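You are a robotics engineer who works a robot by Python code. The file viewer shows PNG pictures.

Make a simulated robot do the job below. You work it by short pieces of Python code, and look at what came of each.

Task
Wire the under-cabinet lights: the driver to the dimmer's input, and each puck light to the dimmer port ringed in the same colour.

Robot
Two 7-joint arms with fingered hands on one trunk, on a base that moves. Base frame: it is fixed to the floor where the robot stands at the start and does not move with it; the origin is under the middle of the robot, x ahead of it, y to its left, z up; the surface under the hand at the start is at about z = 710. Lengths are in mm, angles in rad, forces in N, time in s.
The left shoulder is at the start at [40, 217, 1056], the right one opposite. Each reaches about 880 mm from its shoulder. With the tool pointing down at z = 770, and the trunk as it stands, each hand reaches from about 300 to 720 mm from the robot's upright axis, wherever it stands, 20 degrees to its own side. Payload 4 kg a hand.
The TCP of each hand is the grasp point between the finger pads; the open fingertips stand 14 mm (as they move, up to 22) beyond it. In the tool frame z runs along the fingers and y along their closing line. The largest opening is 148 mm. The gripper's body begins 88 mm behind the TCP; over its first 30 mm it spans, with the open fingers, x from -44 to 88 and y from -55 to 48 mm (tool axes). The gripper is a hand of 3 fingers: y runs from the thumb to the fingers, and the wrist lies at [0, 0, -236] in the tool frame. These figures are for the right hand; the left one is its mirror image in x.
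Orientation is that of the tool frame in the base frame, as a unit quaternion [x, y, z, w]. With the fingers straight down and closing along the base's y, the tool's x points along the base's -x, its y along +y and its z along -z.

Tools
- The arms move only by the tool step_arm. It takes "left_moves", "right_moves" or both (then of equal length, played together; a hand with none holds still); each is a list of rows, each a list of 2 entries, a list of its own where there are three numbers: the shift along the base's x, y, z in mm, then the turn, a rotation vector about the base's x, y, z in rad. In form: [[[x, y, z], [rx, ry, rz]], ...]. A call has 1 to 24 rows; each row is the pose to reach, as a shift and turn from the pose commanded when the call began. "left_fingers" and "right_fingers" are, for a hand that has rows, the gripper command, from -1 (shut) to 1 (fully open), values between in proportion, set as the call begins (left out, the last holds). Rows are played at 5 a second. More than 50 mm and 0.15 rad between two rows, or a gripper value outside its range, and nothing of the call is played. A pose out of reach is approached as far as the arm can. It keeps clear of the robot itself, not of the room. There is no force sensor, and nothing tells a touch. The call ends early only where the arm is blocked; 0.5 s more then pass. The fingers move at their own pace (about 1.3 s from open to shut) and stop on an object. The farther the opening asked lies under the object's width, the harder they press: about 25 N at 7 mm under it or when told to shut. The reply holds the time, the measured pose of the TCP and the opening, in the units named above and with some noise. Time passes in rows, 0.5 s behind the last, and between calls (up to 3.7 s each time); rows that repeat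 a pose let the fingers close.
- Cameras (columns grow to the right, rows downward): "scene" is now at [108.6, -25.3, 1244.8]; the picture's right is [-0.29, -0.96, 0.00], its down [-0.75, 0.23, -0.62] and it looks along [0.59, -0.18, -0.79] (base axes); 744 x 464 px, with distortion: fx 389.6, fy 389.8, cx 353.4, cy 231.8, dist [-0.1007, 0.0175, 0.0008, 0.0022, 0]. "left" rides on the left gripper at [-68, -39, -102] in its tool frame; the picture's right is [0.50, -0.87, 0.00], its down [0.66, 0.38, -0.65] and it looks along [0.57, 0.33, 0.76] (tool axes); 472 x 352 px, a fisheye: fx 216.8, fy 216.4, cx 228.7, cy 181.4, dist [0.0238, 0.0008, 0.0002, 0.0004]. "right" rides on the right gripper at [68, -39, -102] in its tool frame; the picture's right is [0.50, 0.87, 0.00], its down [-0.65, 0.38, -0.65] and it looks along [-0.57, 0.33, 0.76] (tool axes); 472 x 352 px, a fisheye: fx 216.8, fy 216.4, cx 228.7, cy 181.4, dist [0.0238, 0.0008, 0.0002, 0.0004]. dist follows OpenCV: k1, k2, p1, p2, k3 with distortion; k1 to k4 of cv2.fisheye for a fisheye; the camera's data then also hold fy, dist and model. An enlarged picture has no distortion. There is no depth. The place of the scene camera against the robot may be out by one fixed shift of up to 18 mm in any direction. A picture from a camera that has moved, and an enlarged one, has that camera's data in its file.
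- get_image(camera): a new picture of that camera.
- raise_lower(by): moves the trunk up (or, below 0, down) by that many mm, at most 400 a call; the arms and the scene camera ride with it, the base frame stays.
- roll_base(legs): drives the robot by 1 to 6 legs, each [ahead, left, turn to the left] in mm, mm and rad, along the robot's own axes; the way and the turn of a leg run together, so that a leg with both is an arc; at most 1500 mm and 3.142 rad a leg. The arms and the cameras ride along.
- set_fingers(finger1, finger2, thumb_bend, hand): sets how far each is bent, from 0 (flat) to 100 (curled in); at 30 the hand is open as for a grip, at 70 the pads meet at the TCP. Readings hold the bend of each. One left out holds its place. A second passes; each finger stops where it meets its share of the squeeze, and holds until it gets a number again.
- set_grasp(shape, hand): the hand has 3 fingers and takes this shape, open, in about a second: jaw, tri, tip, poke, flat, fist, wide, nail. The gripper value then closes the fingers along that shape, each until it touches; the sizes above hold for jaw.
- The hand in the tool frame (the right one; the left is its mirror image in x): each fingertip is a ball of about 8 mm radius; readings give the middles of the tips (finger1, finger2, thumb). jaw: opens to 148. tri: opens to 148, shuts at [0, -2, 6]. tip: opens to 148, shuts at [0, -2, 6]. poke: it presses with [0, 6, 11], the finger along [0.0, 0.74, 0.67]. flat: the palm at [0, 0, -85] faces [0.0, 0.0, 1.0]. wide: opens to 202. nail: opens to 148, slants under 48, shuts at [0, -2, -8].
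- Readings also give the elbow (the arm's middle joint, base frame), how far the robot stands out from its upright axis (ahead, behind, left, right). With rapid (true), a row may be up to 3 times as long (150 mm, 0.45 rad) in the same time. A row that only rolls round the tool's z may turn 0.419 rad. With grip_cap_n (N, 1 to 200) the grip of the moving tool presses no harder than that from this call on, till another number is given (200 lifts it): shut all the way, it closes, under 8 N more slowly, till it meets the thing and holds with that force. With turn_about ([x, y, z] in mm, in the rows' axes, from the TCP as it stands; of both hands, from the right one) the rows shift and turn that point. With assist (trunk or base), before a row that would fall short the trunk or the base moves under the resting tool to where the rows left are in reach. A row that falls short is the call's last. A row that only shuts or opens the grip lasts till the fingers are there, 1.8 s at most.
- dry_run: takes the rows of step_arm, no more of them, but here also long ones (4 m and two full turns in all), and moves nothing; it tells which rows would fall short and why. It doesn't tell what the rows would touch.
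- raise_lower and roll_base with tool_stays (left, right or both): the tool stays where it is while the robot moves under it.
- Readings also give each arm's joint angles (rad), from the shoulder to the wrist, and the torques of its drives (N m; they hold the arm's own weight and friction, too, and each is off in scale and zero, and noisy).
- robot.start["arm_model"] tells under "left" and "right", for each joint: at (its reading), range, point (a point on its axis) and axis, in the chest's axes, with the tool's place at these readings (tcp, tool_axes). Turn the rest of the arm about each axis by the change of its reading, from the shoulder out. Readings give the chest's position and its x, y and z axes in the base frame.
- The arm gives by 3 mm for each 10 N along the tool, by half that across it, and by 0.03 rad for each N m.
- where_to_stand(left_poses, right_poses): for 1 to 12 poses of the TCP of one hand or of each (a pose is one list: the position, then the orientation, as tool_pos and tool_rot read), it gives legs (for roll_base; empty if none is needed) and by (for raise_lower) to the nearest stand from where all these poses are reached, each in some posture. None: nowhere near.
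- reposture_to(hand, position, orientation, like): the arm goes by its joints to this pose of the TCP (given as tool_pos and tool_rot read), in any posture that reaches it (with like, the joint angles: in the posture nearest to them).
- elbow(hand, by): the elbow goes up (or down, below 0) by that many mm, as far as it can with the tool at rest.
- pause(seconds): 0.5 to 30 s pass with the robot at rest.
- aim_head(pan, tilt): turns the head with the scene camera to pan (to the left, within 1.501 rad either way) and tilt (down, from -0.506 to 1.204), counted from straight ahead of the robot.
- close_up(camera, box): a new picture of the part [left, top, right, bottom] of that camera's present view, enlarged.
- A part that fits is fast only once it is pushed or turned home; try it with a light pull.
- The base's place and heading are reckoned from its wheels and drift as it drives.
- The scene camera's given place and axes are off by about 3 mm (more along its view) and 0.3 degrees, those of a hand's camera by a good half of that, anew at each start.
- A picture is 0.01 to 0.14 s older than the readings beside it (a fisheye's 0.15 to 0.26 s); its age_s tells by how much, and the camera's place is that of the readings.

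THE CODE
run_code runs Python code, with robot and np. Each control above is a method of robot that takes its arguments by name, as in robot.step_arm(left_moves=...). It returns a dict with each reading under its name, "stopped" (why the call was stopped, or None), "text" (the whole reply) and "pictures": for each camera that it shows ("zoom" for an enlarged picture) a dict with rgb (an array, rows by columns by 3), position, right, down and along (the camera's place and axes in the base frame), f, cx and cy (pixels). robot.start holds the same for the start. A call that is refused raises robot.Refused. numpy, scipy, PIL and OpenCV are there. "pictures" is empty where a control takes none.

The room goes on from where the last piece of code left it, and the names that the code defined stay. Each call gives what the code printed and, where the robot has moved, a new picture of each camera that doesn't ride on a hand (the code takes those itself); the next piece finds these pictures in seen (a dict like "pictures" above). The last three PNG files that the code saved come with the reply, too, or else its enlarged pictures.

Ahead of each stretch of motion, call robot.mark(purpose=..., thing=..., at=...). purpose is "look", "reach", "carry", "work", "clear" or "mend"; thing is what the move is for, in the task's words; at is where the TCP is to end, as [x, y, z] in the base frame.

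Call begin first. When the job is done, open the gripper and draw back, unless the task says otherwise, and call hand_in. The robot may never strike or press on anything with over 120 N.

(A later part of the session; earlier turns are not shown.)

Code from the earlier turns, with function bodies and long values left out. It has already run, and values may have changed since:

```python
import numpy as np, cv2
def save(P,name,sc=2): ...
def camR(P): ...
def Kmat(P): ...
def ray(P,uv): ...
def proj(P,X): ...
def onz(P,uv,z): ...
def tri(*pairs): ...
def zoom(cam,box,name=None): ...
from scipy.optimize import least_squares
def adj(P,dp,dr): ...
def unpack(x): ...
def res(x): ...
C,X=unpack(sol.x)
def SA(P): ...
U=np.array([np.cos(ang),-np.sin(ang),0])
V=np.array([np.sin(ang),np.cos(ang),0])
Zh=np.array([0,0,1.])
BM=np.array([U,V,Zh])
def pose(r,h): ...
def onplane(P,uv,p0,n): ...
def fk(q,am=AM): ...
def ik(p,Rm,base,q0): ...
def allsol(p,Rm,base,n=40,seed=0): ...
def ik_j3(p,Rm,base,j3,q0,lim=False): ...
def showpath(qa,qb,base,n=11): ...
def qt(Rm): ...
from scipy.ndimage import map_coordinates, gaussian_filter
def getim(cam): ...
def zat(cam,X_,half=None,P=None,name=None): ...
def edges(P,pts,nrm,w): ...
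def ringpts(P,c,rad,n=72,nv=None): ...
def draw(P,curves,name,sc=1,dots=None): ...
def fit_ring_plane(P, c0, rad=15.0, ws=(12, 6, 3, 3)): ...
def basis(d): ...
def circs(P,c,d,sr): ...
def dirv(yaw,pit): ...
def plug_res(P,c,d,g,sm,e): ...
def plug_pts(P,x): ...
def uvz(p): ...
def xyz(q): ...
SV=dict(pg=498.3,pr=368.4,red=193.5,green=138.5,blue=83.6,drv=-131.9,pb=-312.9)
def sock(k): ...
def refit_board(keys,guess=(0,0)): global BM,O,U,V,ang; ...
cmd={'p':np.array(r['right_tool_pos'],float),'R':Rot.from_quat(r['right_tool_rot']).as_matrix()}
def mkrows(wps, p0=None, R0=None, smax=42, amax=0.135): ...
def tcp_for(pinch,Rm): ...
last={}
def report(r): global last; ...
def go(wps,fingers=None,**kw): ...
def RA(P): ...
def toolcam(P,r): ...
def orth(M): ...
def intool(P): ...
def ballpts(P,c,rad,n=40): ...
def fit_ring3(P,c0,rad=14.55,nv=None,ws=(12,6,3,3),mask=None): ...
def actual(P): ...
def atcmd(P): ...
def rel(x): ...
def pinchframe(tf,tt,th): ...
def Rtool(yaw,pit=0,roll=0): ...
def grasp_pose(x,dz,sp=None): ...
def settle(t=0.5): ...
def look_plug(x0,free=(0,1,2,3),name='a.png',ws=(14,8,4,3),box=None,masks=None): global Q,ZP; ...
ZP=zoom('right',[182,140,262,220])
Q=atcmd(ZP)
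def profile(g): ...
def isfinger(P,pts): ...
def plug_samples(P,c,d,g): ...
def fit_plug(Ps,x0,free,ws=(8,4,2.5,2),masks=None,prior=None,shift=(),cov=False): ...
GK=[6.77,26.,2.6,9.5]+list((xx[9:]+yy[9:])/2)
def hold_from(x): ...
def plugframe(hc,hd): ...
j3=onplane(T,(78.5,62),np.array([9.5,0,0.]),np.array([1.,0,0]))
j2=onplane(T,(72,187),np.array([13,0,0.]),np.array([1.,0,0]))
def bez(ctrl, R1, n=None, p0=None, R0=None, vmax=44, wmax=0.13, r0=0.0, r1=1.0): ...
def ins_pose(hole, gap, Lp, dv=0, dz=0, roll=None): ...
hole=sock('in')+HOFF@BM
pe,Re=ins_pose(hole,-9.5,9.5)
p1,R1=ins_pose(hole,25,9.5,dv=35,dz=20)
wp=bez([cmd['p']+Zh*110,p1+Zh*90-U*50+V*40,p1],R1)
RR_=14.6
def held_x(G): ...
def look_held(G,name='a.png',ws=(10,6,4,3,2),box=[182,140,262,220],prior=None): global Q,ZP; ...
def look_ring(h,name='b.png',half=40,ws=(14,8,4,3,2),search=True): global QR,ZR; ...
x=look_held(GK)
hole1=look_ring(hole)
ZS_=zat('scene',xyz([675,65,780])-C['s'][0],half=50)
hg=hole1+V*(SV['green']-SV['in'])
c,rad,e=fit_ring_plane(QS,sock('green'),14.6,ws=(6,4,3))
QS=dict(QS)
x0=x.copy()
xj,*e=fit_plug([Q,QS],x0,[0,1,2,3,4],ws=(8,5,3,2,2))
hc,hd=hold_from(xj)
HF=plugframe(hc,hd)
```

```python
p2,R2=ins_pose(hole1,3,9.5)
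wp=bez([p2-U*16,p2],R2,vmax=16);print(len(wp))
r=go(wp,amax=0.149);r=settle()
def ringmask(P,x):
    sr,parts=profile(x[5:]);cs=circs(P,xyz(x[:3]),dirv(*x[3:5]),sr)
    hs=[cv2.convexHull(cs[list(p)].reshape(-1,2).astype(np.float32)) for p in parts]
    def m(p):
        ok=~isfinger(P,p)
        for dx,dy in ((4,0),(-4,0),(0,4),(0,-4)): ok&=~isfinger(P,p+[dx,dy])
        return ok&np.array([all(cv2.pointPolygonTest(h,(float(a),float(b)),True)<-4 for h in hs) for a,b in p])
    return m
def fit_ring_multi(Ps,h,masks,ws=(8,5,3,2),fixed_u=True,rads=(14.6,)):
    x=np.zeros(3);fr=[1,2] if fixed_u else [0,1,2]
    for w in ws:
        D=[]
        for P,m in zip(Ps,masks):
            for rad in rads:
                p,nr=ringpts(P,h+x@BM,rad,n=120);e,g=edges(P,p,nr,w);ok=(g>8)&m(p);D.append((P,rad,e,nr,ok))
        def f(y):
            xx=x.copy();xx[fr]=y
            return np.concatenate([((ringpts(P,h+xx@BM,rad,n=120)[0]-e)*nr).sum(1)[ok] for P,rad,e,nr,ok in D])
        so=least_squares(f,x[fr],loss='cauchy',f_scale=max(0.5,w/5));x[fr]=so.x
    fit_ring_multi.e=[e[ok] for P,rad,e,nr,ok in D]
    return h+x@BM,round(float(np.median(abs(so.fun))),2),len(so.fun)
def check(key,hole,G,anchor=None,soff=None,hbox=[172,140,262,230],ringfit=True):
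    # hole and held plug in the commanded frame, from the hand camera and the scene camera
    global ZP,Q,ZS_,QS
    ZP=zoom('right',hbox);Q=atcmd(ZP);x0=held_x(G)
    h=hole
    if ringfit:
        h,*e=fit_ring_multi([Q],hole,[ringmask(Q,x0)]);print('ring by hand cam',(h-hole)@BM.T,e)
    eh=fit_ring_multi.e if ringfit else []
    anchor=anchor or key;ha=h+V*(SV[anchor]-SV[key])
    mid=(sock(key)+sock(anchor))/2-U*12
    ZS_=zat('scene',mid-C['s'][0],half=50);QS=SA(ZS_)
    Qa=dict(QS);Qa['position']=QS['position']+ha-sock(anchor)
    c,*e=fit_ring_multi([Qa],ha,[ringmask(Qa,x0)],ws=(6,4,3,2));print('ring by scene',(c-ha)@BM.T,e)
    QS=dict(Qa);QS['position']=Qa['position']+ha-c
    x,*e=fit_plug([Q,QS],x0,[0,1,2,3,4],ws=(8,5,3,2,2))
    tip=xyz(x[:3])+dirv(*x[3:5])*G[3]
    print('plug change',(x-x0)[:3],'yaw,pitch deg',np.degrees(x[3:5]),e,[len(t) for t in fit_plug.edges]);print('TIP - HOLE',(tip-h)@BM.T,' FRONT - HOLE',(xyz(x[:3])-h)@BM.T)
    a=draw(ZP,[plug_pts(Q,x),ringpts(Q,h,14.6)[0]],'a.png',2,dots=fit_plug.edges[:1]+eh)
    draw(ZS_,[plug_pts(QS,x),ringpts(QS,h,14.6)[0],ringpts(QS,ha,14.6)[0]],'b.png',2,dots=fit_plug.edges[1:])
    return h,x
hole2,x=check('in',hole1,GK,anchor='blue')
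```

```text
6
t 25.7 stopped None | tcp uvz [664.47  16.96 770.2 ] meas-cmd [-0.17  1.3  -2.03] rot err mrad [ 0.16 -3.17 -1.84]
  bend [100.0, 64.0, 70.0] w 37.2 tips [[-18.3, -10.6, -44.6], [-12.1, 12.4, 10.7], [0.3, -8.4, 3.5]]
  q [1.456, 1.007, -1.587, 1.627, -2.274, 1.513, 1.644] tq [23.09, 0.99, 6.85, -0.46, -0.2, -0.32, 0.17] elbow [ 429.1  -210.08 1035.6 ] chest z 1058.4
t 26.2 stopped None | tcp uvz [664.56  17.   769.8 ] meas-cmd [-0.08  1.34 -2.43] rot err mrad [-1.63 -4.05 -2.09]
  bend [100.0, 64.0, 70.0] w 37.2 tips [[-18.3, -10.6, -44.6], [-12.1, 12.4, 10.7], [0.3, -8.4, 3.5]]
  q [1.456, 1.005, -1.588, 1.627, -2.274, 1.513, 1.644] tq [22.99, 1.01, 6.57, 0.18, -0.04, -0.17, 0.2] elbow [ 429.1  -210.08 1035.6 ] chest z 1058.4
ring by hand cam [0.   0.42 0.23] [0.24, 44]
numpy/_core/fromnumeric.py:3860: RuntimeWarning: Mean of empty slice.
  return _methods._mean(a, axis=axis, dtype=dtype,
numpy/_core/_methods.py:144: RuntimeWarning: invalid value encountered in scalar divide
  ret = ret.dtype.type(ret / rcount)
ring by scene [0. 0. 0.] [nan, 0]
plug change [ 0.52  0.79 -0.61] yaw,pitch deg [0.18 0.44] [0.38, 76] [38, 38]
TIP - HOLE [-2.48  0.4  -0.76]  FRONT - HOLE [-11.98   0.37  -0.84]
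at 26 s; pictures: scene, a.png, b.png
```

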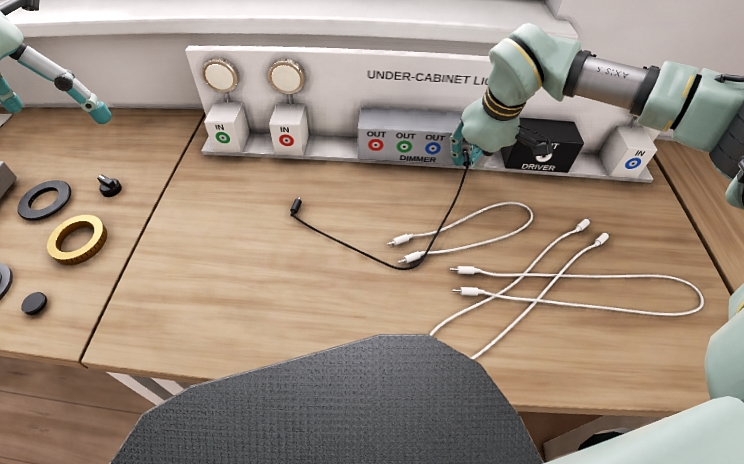

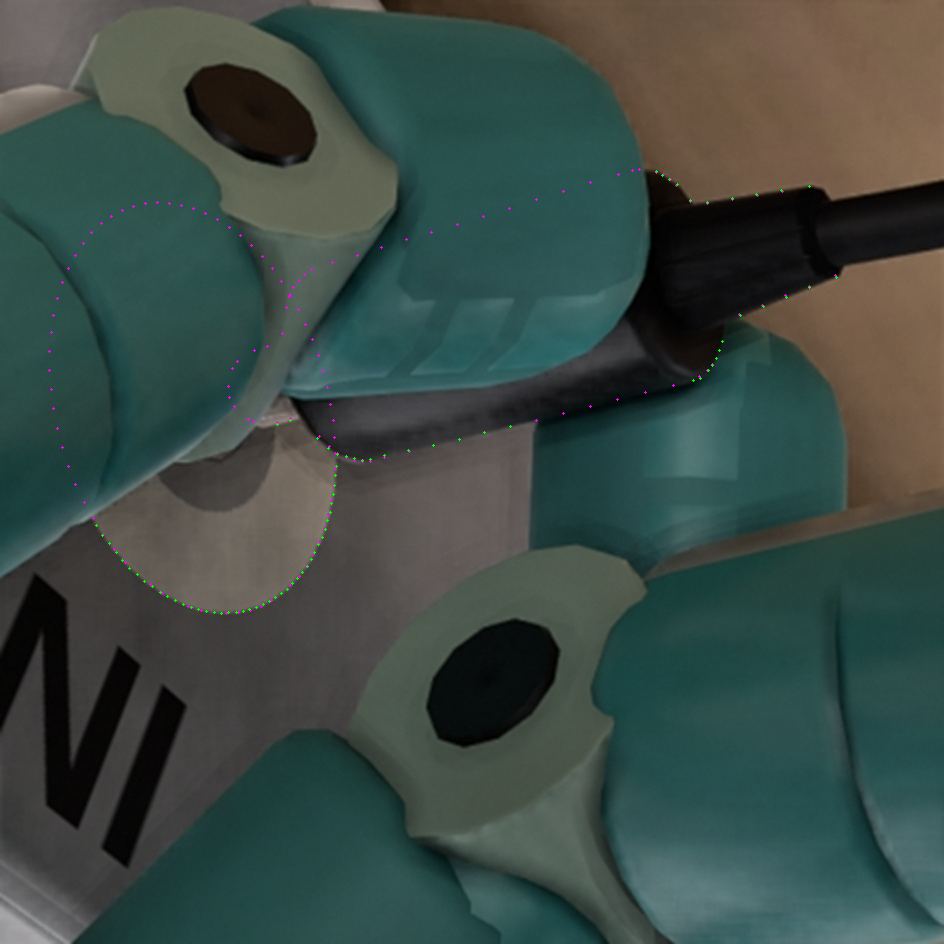

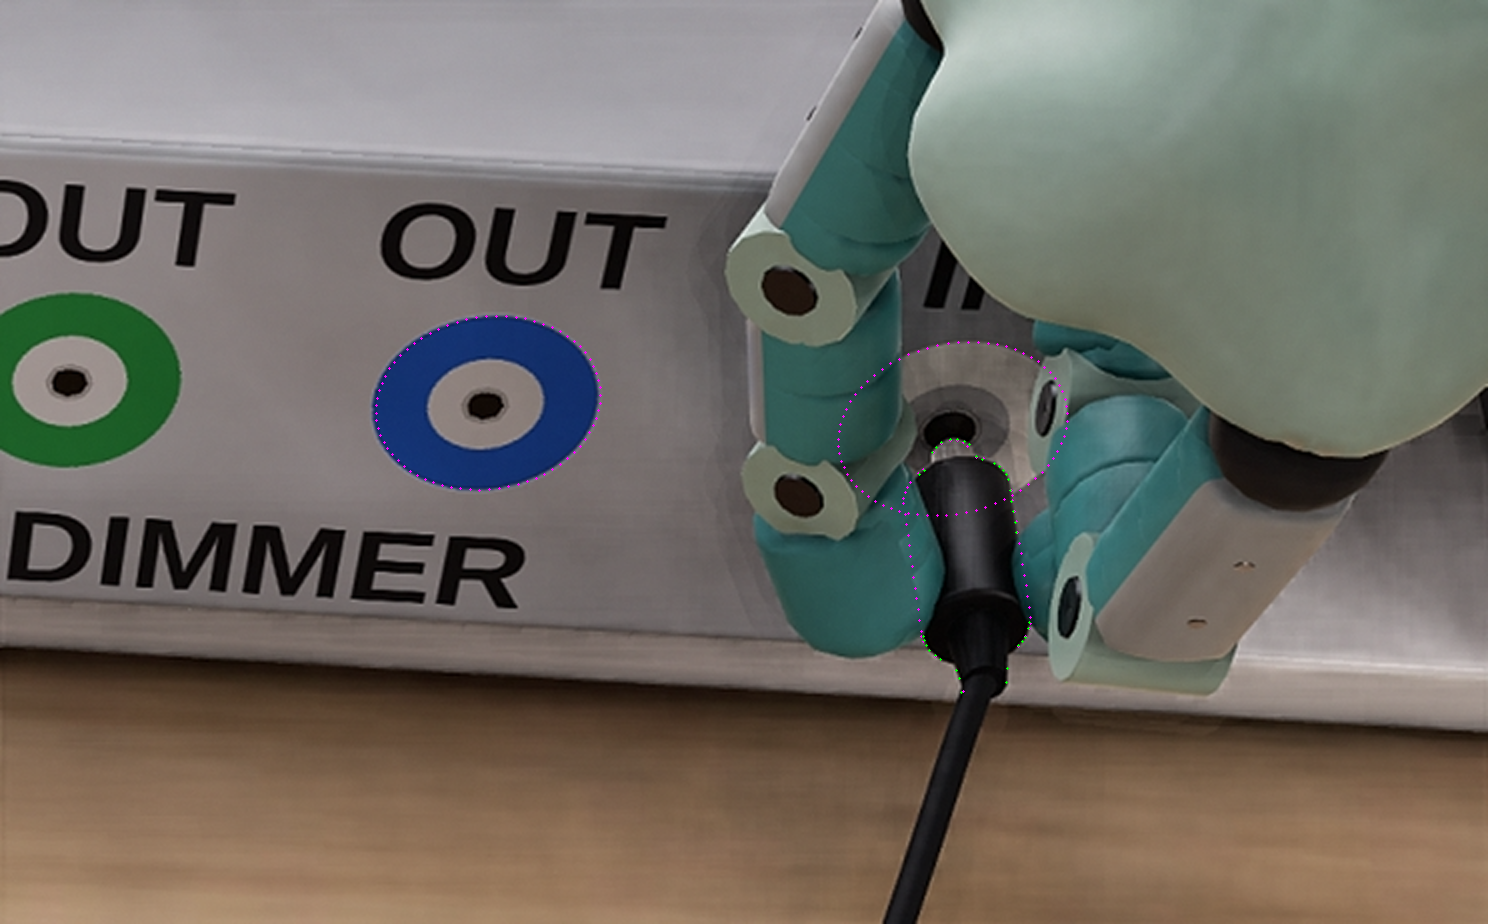

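```python
def isfinger(P,pts):
    if '_sm' not in P: P['_sm']=gaussian_filter(P['rgb'].astype(float),(0.7,0.7,0))
    im=P['_sm'];pts=np.atleast_2d(pts)
    c=np.stack([map_coordinates(im[...,k],[pts[:,1],pts[:,0]],order=1,mode='nearest') for k in range(3)],-1)
    bg=(c[:,2]+1)/(c[:,1]+1)
    return (c[:,1]-c[:,0]>1.5)&(bg<1.12)&(bg>0.72)&~((c[:,0]>60)&(c[:,0]<0.8*c[:,1])&(bg<0.85))
hole2,x=check('in',hole1,GK,anchor='blue')
```

```text
ring by hand cam [0.   0.42 0.23] [0.23, 44]
ring by scene [-0.    0.41 -0.02] [0.12, 119]
plug change [ 0.3   0.49 -0.34] yaw,pitch deg [0.17 0.25] [0.41, 76] [38, 38]
TIP - HOLE [-2.7   0.1  -0.53]  FRONT - HOLE [-12.2    0.07  -0.58]
at 26 s; pictures: a.png, b.png
```

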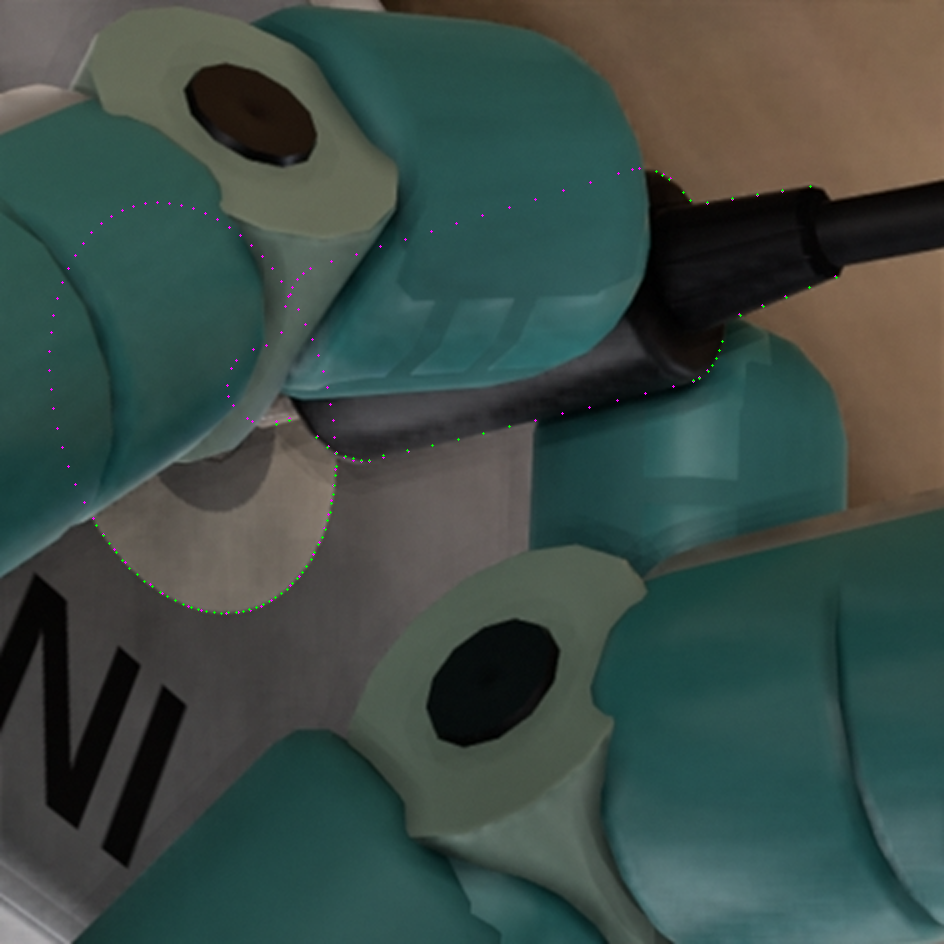

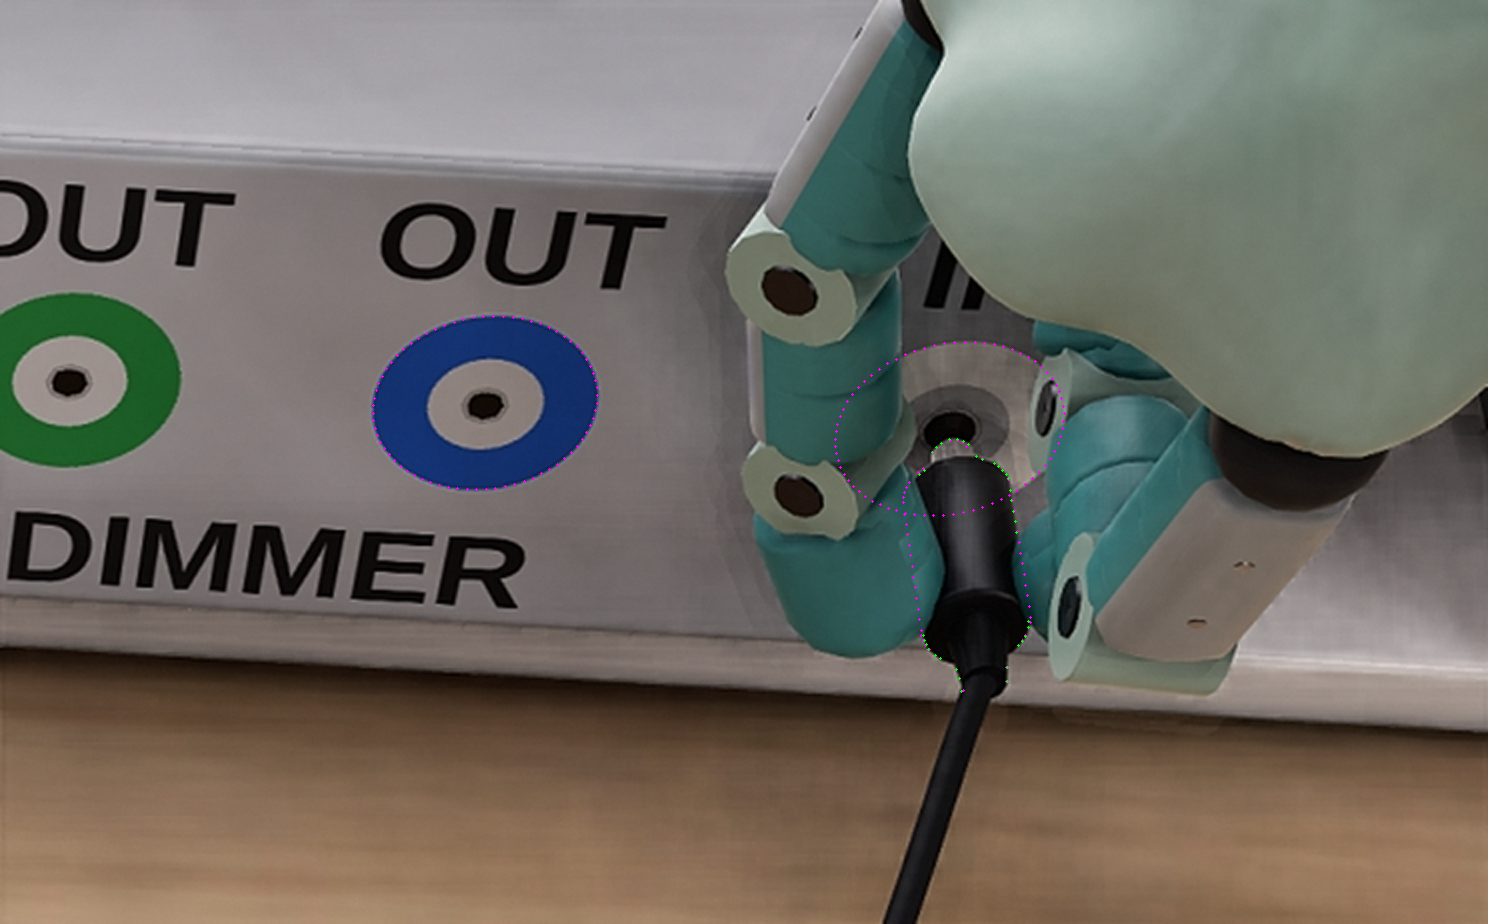

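```python
hc,hd=hold_from(x);HF=plugframe(hc,hd)
def push(x,h,G,over=1.5,step=3.5):
    tip=xyz(x[:3])+dirv(*x[3:5])*G[3];e=(h-tip)@BM.T
    p0=cmd['p'].copy();lat=V*e[1]+Zh*e[2];tot=e[0]+G[3]+over
    robot.mark(purpose='work',thing=THING,at=[float(v) for v in p0+lat+U*tot])
    r=go([(p0+lat+U*min(1.5,max(e[0]-1,0.1)),cmd['R'],step),(p0+lat+U*tot,cmd['R'],step)]);return settle()
THING='black driver cable, plug into the dimmer input'
r=push(x,hole2,GK)
hole3,x=check('in',hole2,GK,anchor='blue')
```

```text
t 27.7 stopped None | tcp uvz [674.2   16.87 771.6 ] meas-cmd [-4.14  1.31 -1.16] rot err mrad [-2.46  2.17 -2.01]
  bend [100.0, 65.0, 70.0] w 36.8 tips [[-18.3, -10.6, -44.6], [-9.5, 13.3, 9.9], [0.3, -8.4, 3.5]]
  q [1.457, 0.984, -1.585, 1.566, -2.257, 1.513, 1.604] tq [26.34, 0.28, 7.97, -1.5, -0.82, -1.76, 0.12] elbow [ 434.37 -206.57 1033.9 ] chest z 1059.9
t 28.5 stopped None | tcp uvz [674.67  17.06 771.6 ] meas-cmd [-3.68  1.5  -1.16] rot err mrad [-2.46  2.17 -2.01]
  bend [100.0, 65.0, 70.0] w 36.8 tips [[-18.3, -10.6, -44.6], [-9.5, 13.3, 9.9], [0.3, -8.4, 3.5]]
  q [1.457, 0.984, -1.585, 1.566, -2.255, 1.513, 1.604] tq [26.09, 0.74, 7.81, -0.8, -0.76, -1.63, 0.11] elbow [ 430.28 -206.05 1036.2 ] chest z 1059.9
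ring by hand cam [-0.   -2.72  2.53] [0.22, 43]
ring by scene [ 0.    0.36 -0.01] [0.09, 120]
plug change [-0.53  1.12 -1.79] yaw,pitch deg [ 3.83 -4.21] [0.34, 39] [18, 21]
TIP - HOLE [10.42  4.44 -5.06]  FRONT - HOLE [ 0.97  3.81 -4.36]
at 28 s; pictures: scene, a.png, b.png
```

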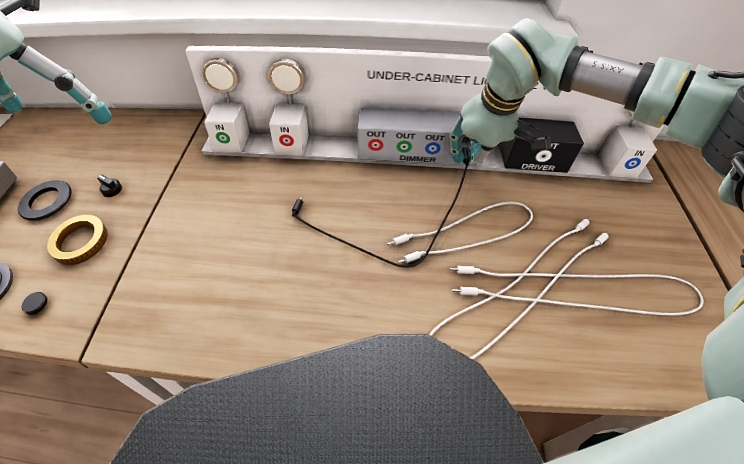

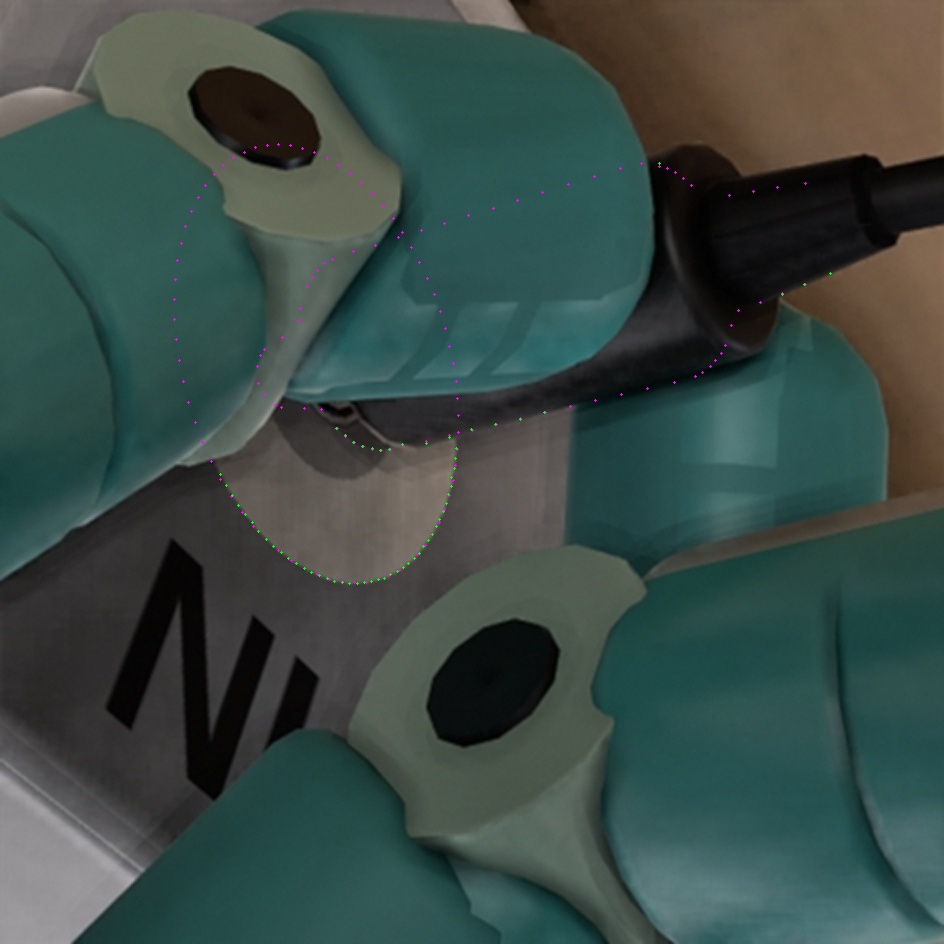

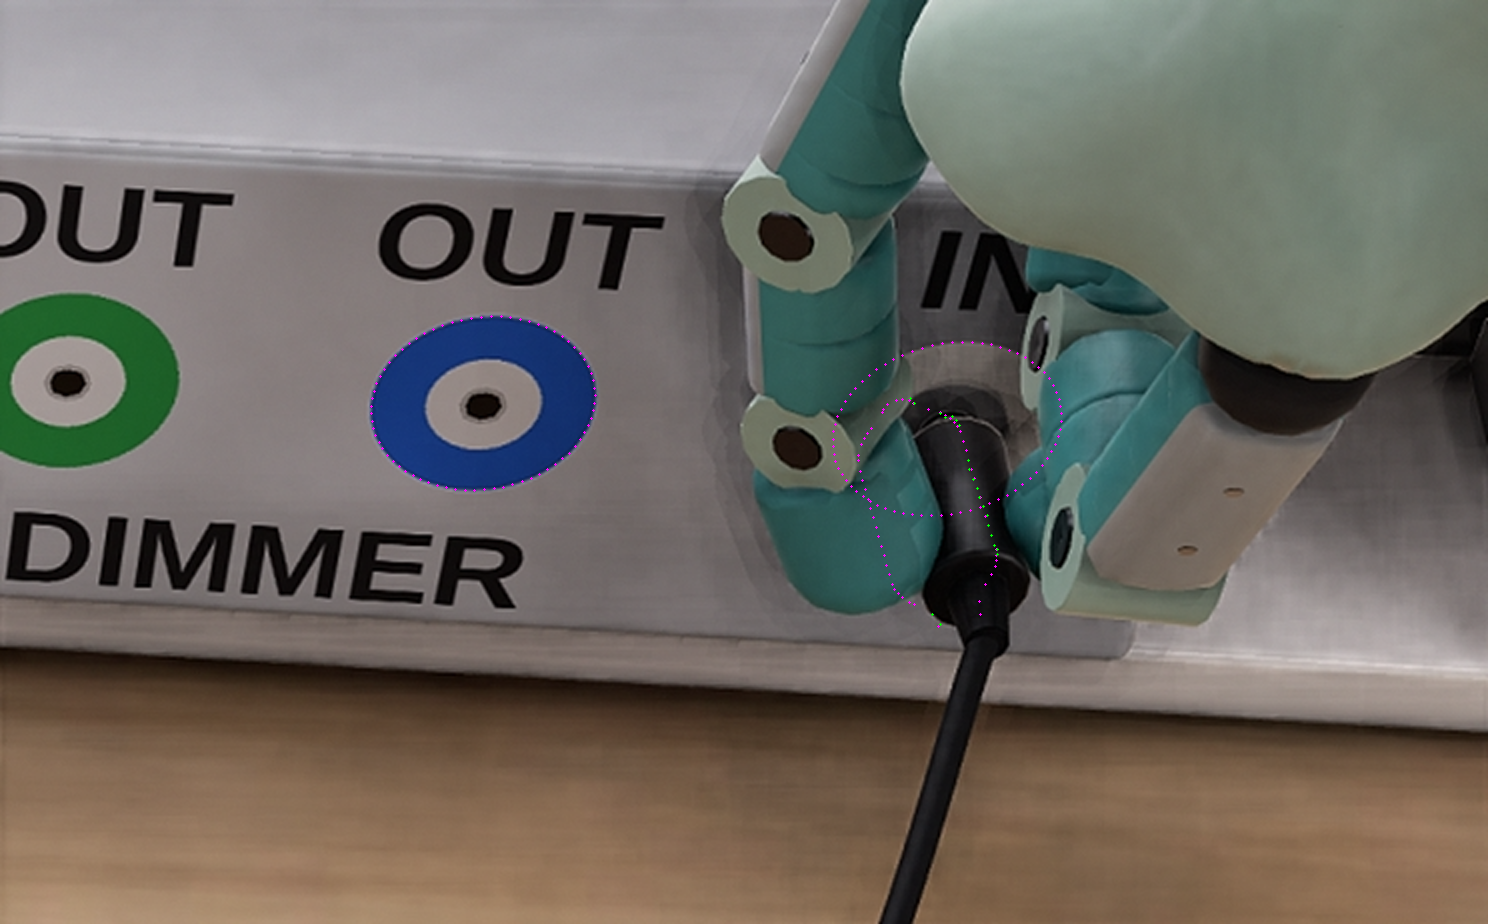

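```python
def seated(key,hole,G,anchor=None,du=3.,gap0=2.,hbox=[182,140,262,220]):
    global ZP,Q,ZS_,QS
    ZP=zoom('right',hbox);Q=atcmd(ZP);x0=held_x(G)
    h,*e=fit_ring_multi([Q],hole+U*du,[ringmask(Q,x0)],ws=(16,10,5,3,2));print('ring by hand cam',(h-hole)@BM.T,e);eh=fit_ring_multi.e
    anchor=anchor or key;ha=h+V*(SV[anchor]-SV[key])
    mid=(sock(key)+sock(anchor))/2-U*12
    ZS_=zat('scene',mid-C['s'][0],half=50);QS=SA(ZS_)
    Qa=dict(QS);Qa['position']=QS['position']+ha-sock(anchor)
    x0=np.r_[uvz(h-U*gap0),0,0,G]
    c,*e=fit_ring_multi([Qa],ha,[ringmask(Qa,x0)],ws=(6,4,3,2));print('ring by scene',(c-ha)@BM.T,e)
    QS=dict(Qa);QS['position']=Qa['position']+ha-c
    best=None
    for g0 in (0,1.5,3,4.5,6):
        x0=np.r_[uvz(h-U*g0),0,0,G]
        x,e,n=fit_plug([Q,QS],x0,[0,1,2,3,4],ws=(8,5,3,2,2))
        if best is None or n/(e+0.3)>best[2]/(best[1]+0.3): best=(x,e,n,fit_plug.edges)
    x=best[0]
    print('yaw,pitch deg',np.degrees(x[3:5]),best[1:3],' FRONT - HOLE',(xyz(x[:3])-h)@BM.T)
    draw(ZP,[plug_pts(Q,x),ringpts(Q,h,14.6)[0]],'a.png',2,dots=best[3][:1]+eh)
    draw(ZS_,[plug_pts(QS,x),ringpts(QS,h,14.6)[0],ringpts(QS,ha,14.6)[0]],'b.png',2,dots=best[3][1:])
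    return h,x
hole3,x=seated('in',hole2,GK,anchor='blue',du=3.7)
```

```text
ring by hand cam [ 3.7   0.91 -0.81] [0.22, 44]
ring by scene [ 0.    0.36 -0.01] [0.1, 120]
yaw,pitch deg [1.77 0.2 ] (0.43, 75)  FRONT - HOLE [-5.55 -0.21 -0.32]
at 28 s; pictures: a.png, b.png
```

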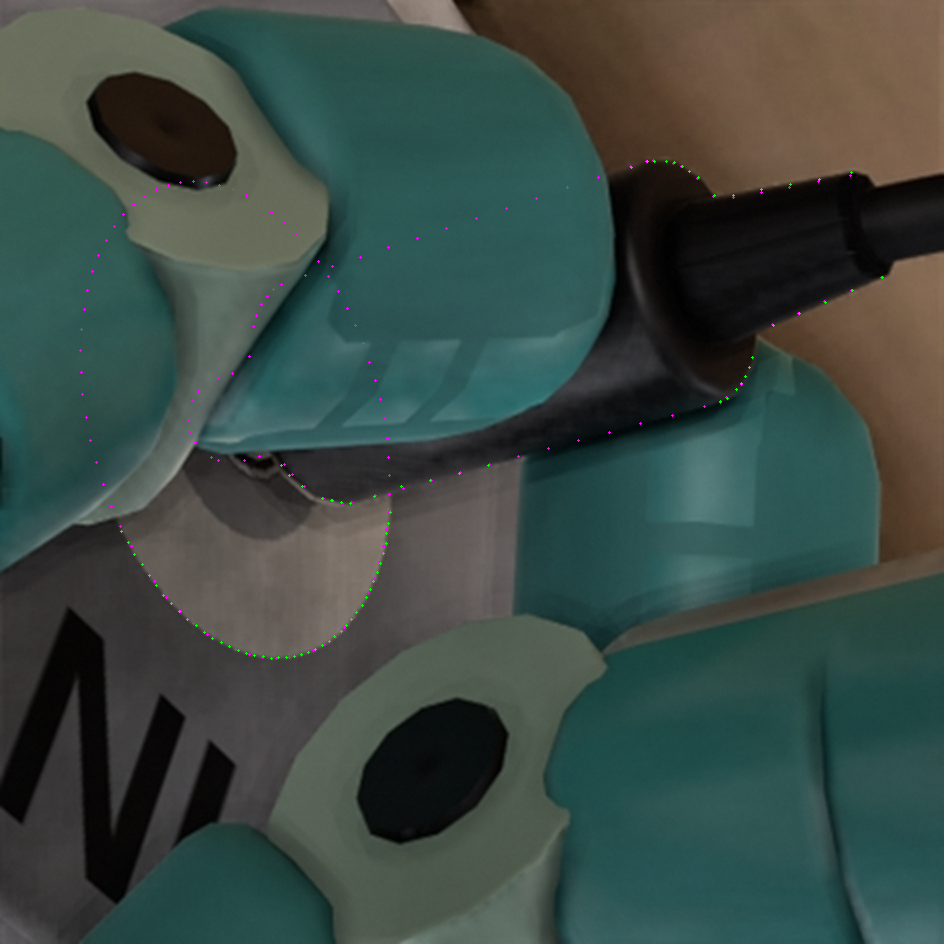

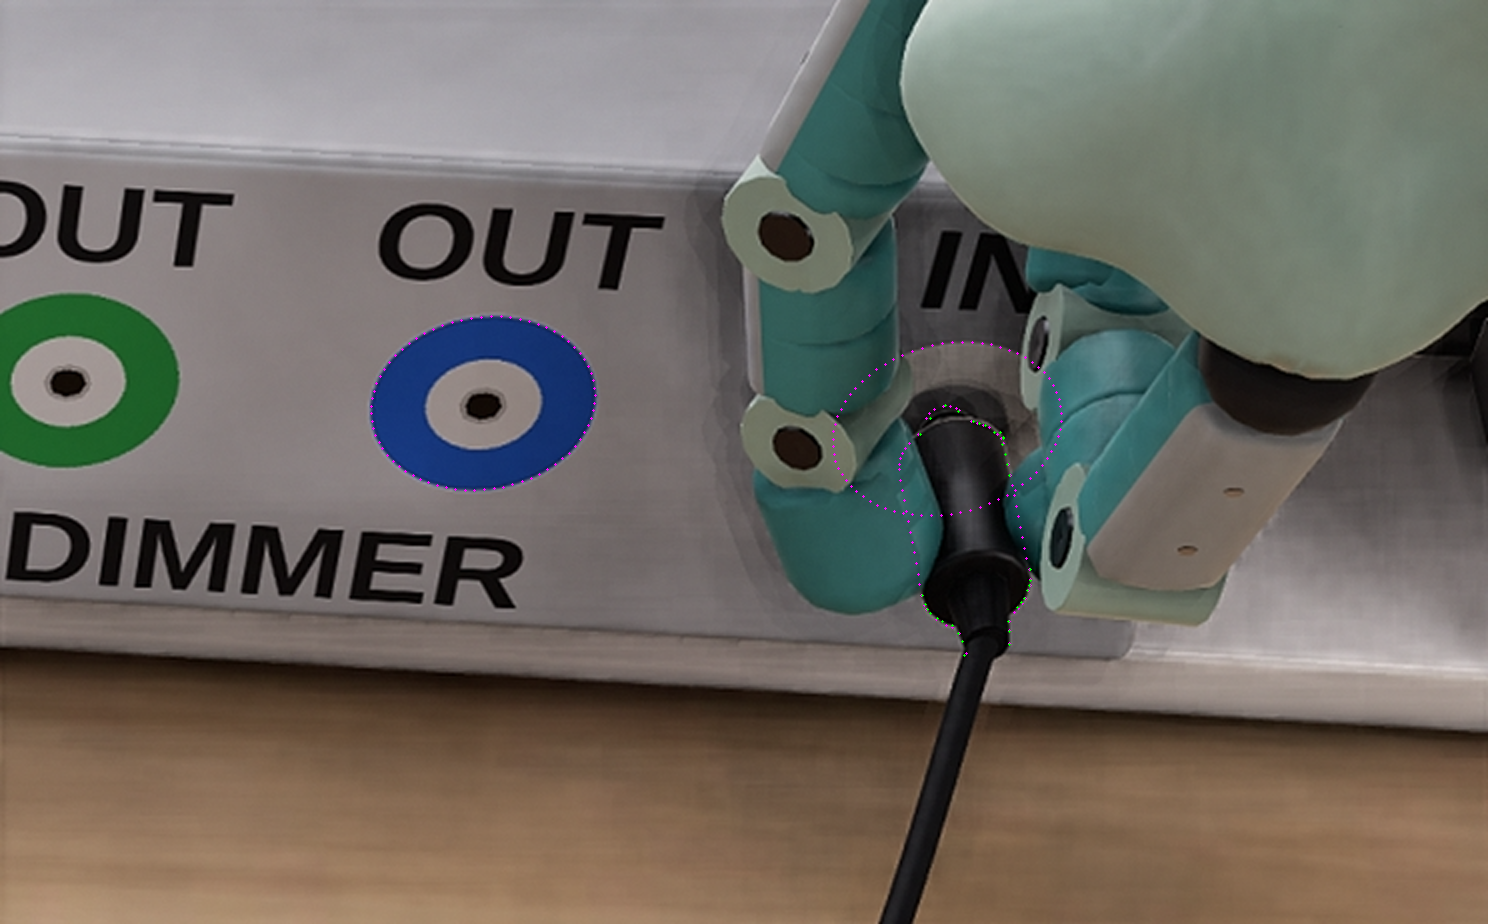

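```python
r=go([(cmd['p']+U*3.5,cmd['R'],2)]);r=settle()
p,_=pose(r,'right');du=-((p-cmd['p'])@U)-0.1;print(du)
hole3,x=seated('in',hole2+V*0.9-Zh*0.8,GK,anchor='blue',du=du)
print((hold_from(x)[0]-hc)@HF)
```

```text
t 29.2 stopped None | tcp uvz [676.67  16.89 771.5 ] meas-cmd [-5.17  1.33 -1.26] rot err mrad [-2.46  2.17 -2.01]
  bend [100.0, 65.0, 70.0] w 36.4 tips [[-18.3, -10.6, -44.6], [-7.4, 14.4, 8.5], [-0.3, -7.2, 2.4]]
  q [1.457, 0.979, -1.585, 1.55, -2.25, 1.511, 1.592] tq [27.15, -0.11, 8.07, -1.44, -0.95, -2.16, 0.11] elbow [ 430.8  -204.66 1035.  ] chest z 1060.0
t 29.8 stopped None | tcp uvz [676.67  16.89 771.5 ] meas-cmd [-5.17  1.33 -1.26] rot err mrad [-2.46  2.17 -2.01]
  bend [100.0, 65.0, 70.0] w 36.4 tips [[-18.3, -10.6, -44.6], [-7.4, 14.4, 8.5], [-0.3, -7.2, 2.4]]
  q [1.457, 0.979, -1.585, 1.548, -2.25, 1.511, 1.592] tq [27.32, -0.17, 7.95, -1.41, -1.04, -2.21, 0.21] elbow [ 430.8  -204.66 1035.  ] chest z 1060.0
5.070942654163946
ring by hand cam [ 5.07  0.98 -0.08] [0.26, 46]
ring by scene [-0.    0.33 -0.1 ] [0.1, 120]
yaw,pitch deg [ 1.64 -3.6 ] (0.37, 48)  FRONT - HOLE [-7.41 -0.45  0.06]
[-7.34  1.58 -0.47]
at 30 s; pictures: scene, a.png, b.png
```

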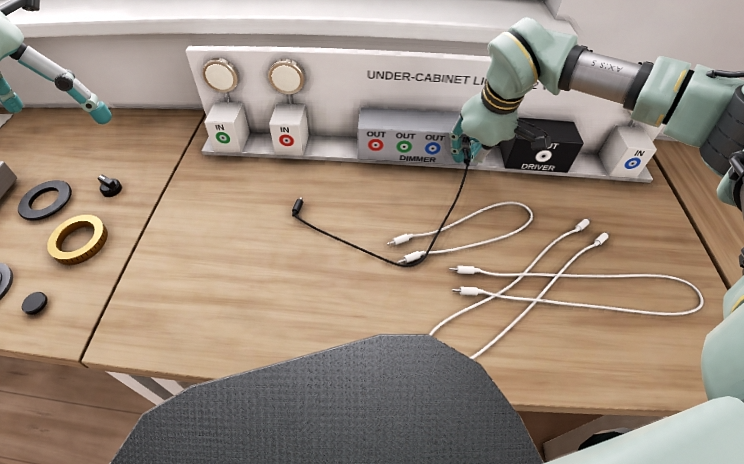

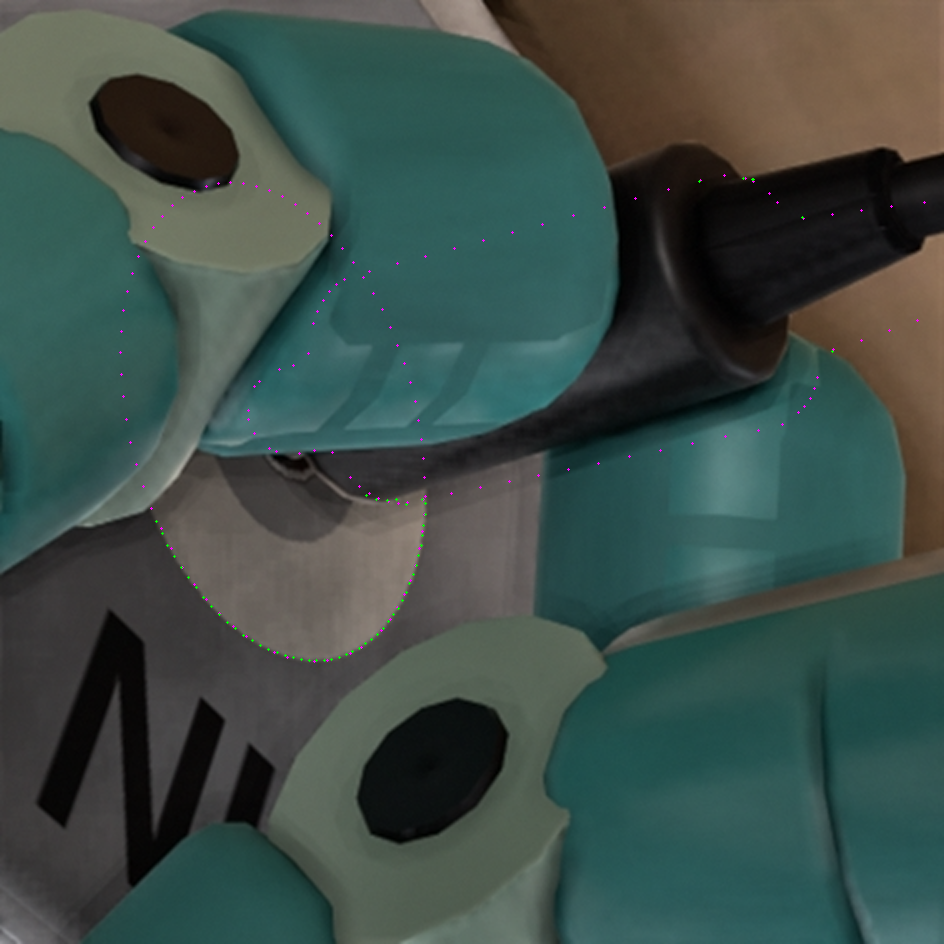

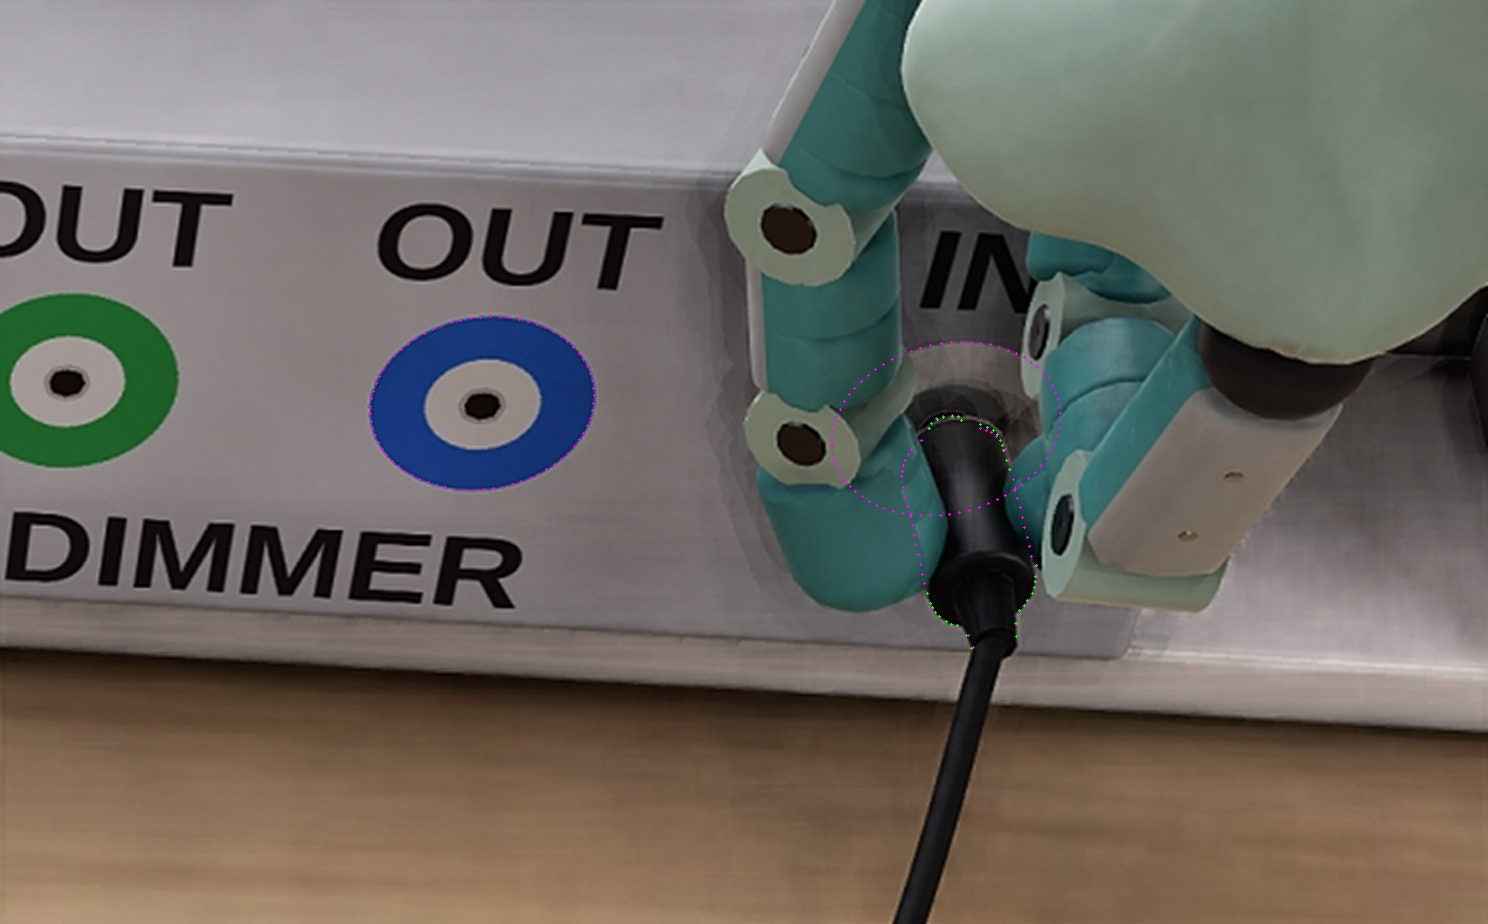

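```python
def force(q,dt):
    q=np.array(q);p,Rm,_=fk(q);J=np.zeros((3,7))
    for i in range(7):
        d=np.zeros(7);d[i]=1e-4;J[:,i]=(fk(q+d)[0]-p)/1e-4/1000
    w=1/np.array([1.0,0.7,0.5,0.5,0.1,0.1,0.05])
    F=np.linalg.lstsq(J.T*w[:,None],np.array(dt)*w,rcond=None)[0];return F@BM.T,np.array(dt)-J.T@F
t0=np.array([23.0,1.0,6.7,-0.15,-0.12,-0.24,0.18])
print(force([1.457,0.984,-1.585,1.566,-2.255,1.513,1.604],np.array([26.2,0.5,7.9,-1.15,-0.79,-1.7,0.11])-t0))
print(force([1.457,0.979,-1.585,1.548,-2.25,1.511,1.592],np.array([27.2,-0.14,8.0,-1.42,-1.0,-2.18,0.16])-t0))
x0=np.r_[uvz(hole3-U*5.5),0.06,0,GK]
x,*e=fit_plug([Q,QS],x0,[0,1,2,3,4],ws=(14,10,6,3,2,2));print(np.degrees(x[3:5]),e,(xyz(x[:3])-hole3)@BM.T,(hold_from(x)[0]-hc)@HF)
draw(ZP,[plug_pts(Q,x)],'a.png',2)
Zm=zoom('right',[188,165,228,205]);save(Zm,'b.png')
Zm=zat('scene',sock('in')-U*10-C['s'][0],half=22);save(Zm,'c.png')
```

```text
(array([ 6.26,  3.23, -0.  ]), array([ 1.21,  1.05, -0.47, -0.38,  0.09, -0.07, -0.07]))
(array([ 8.55,  4.43, -0.74]), array([ 1.87,  1.03, -0.72, -0.46,  0.1 , -0.08, -0.02]))
[2.89 1.57] [0.59, 76] [-5.28 -0.81 -0.18] [-5.21  1.26 -0.79]
at 30 s; pictures: a.png, b.png, c.png
```

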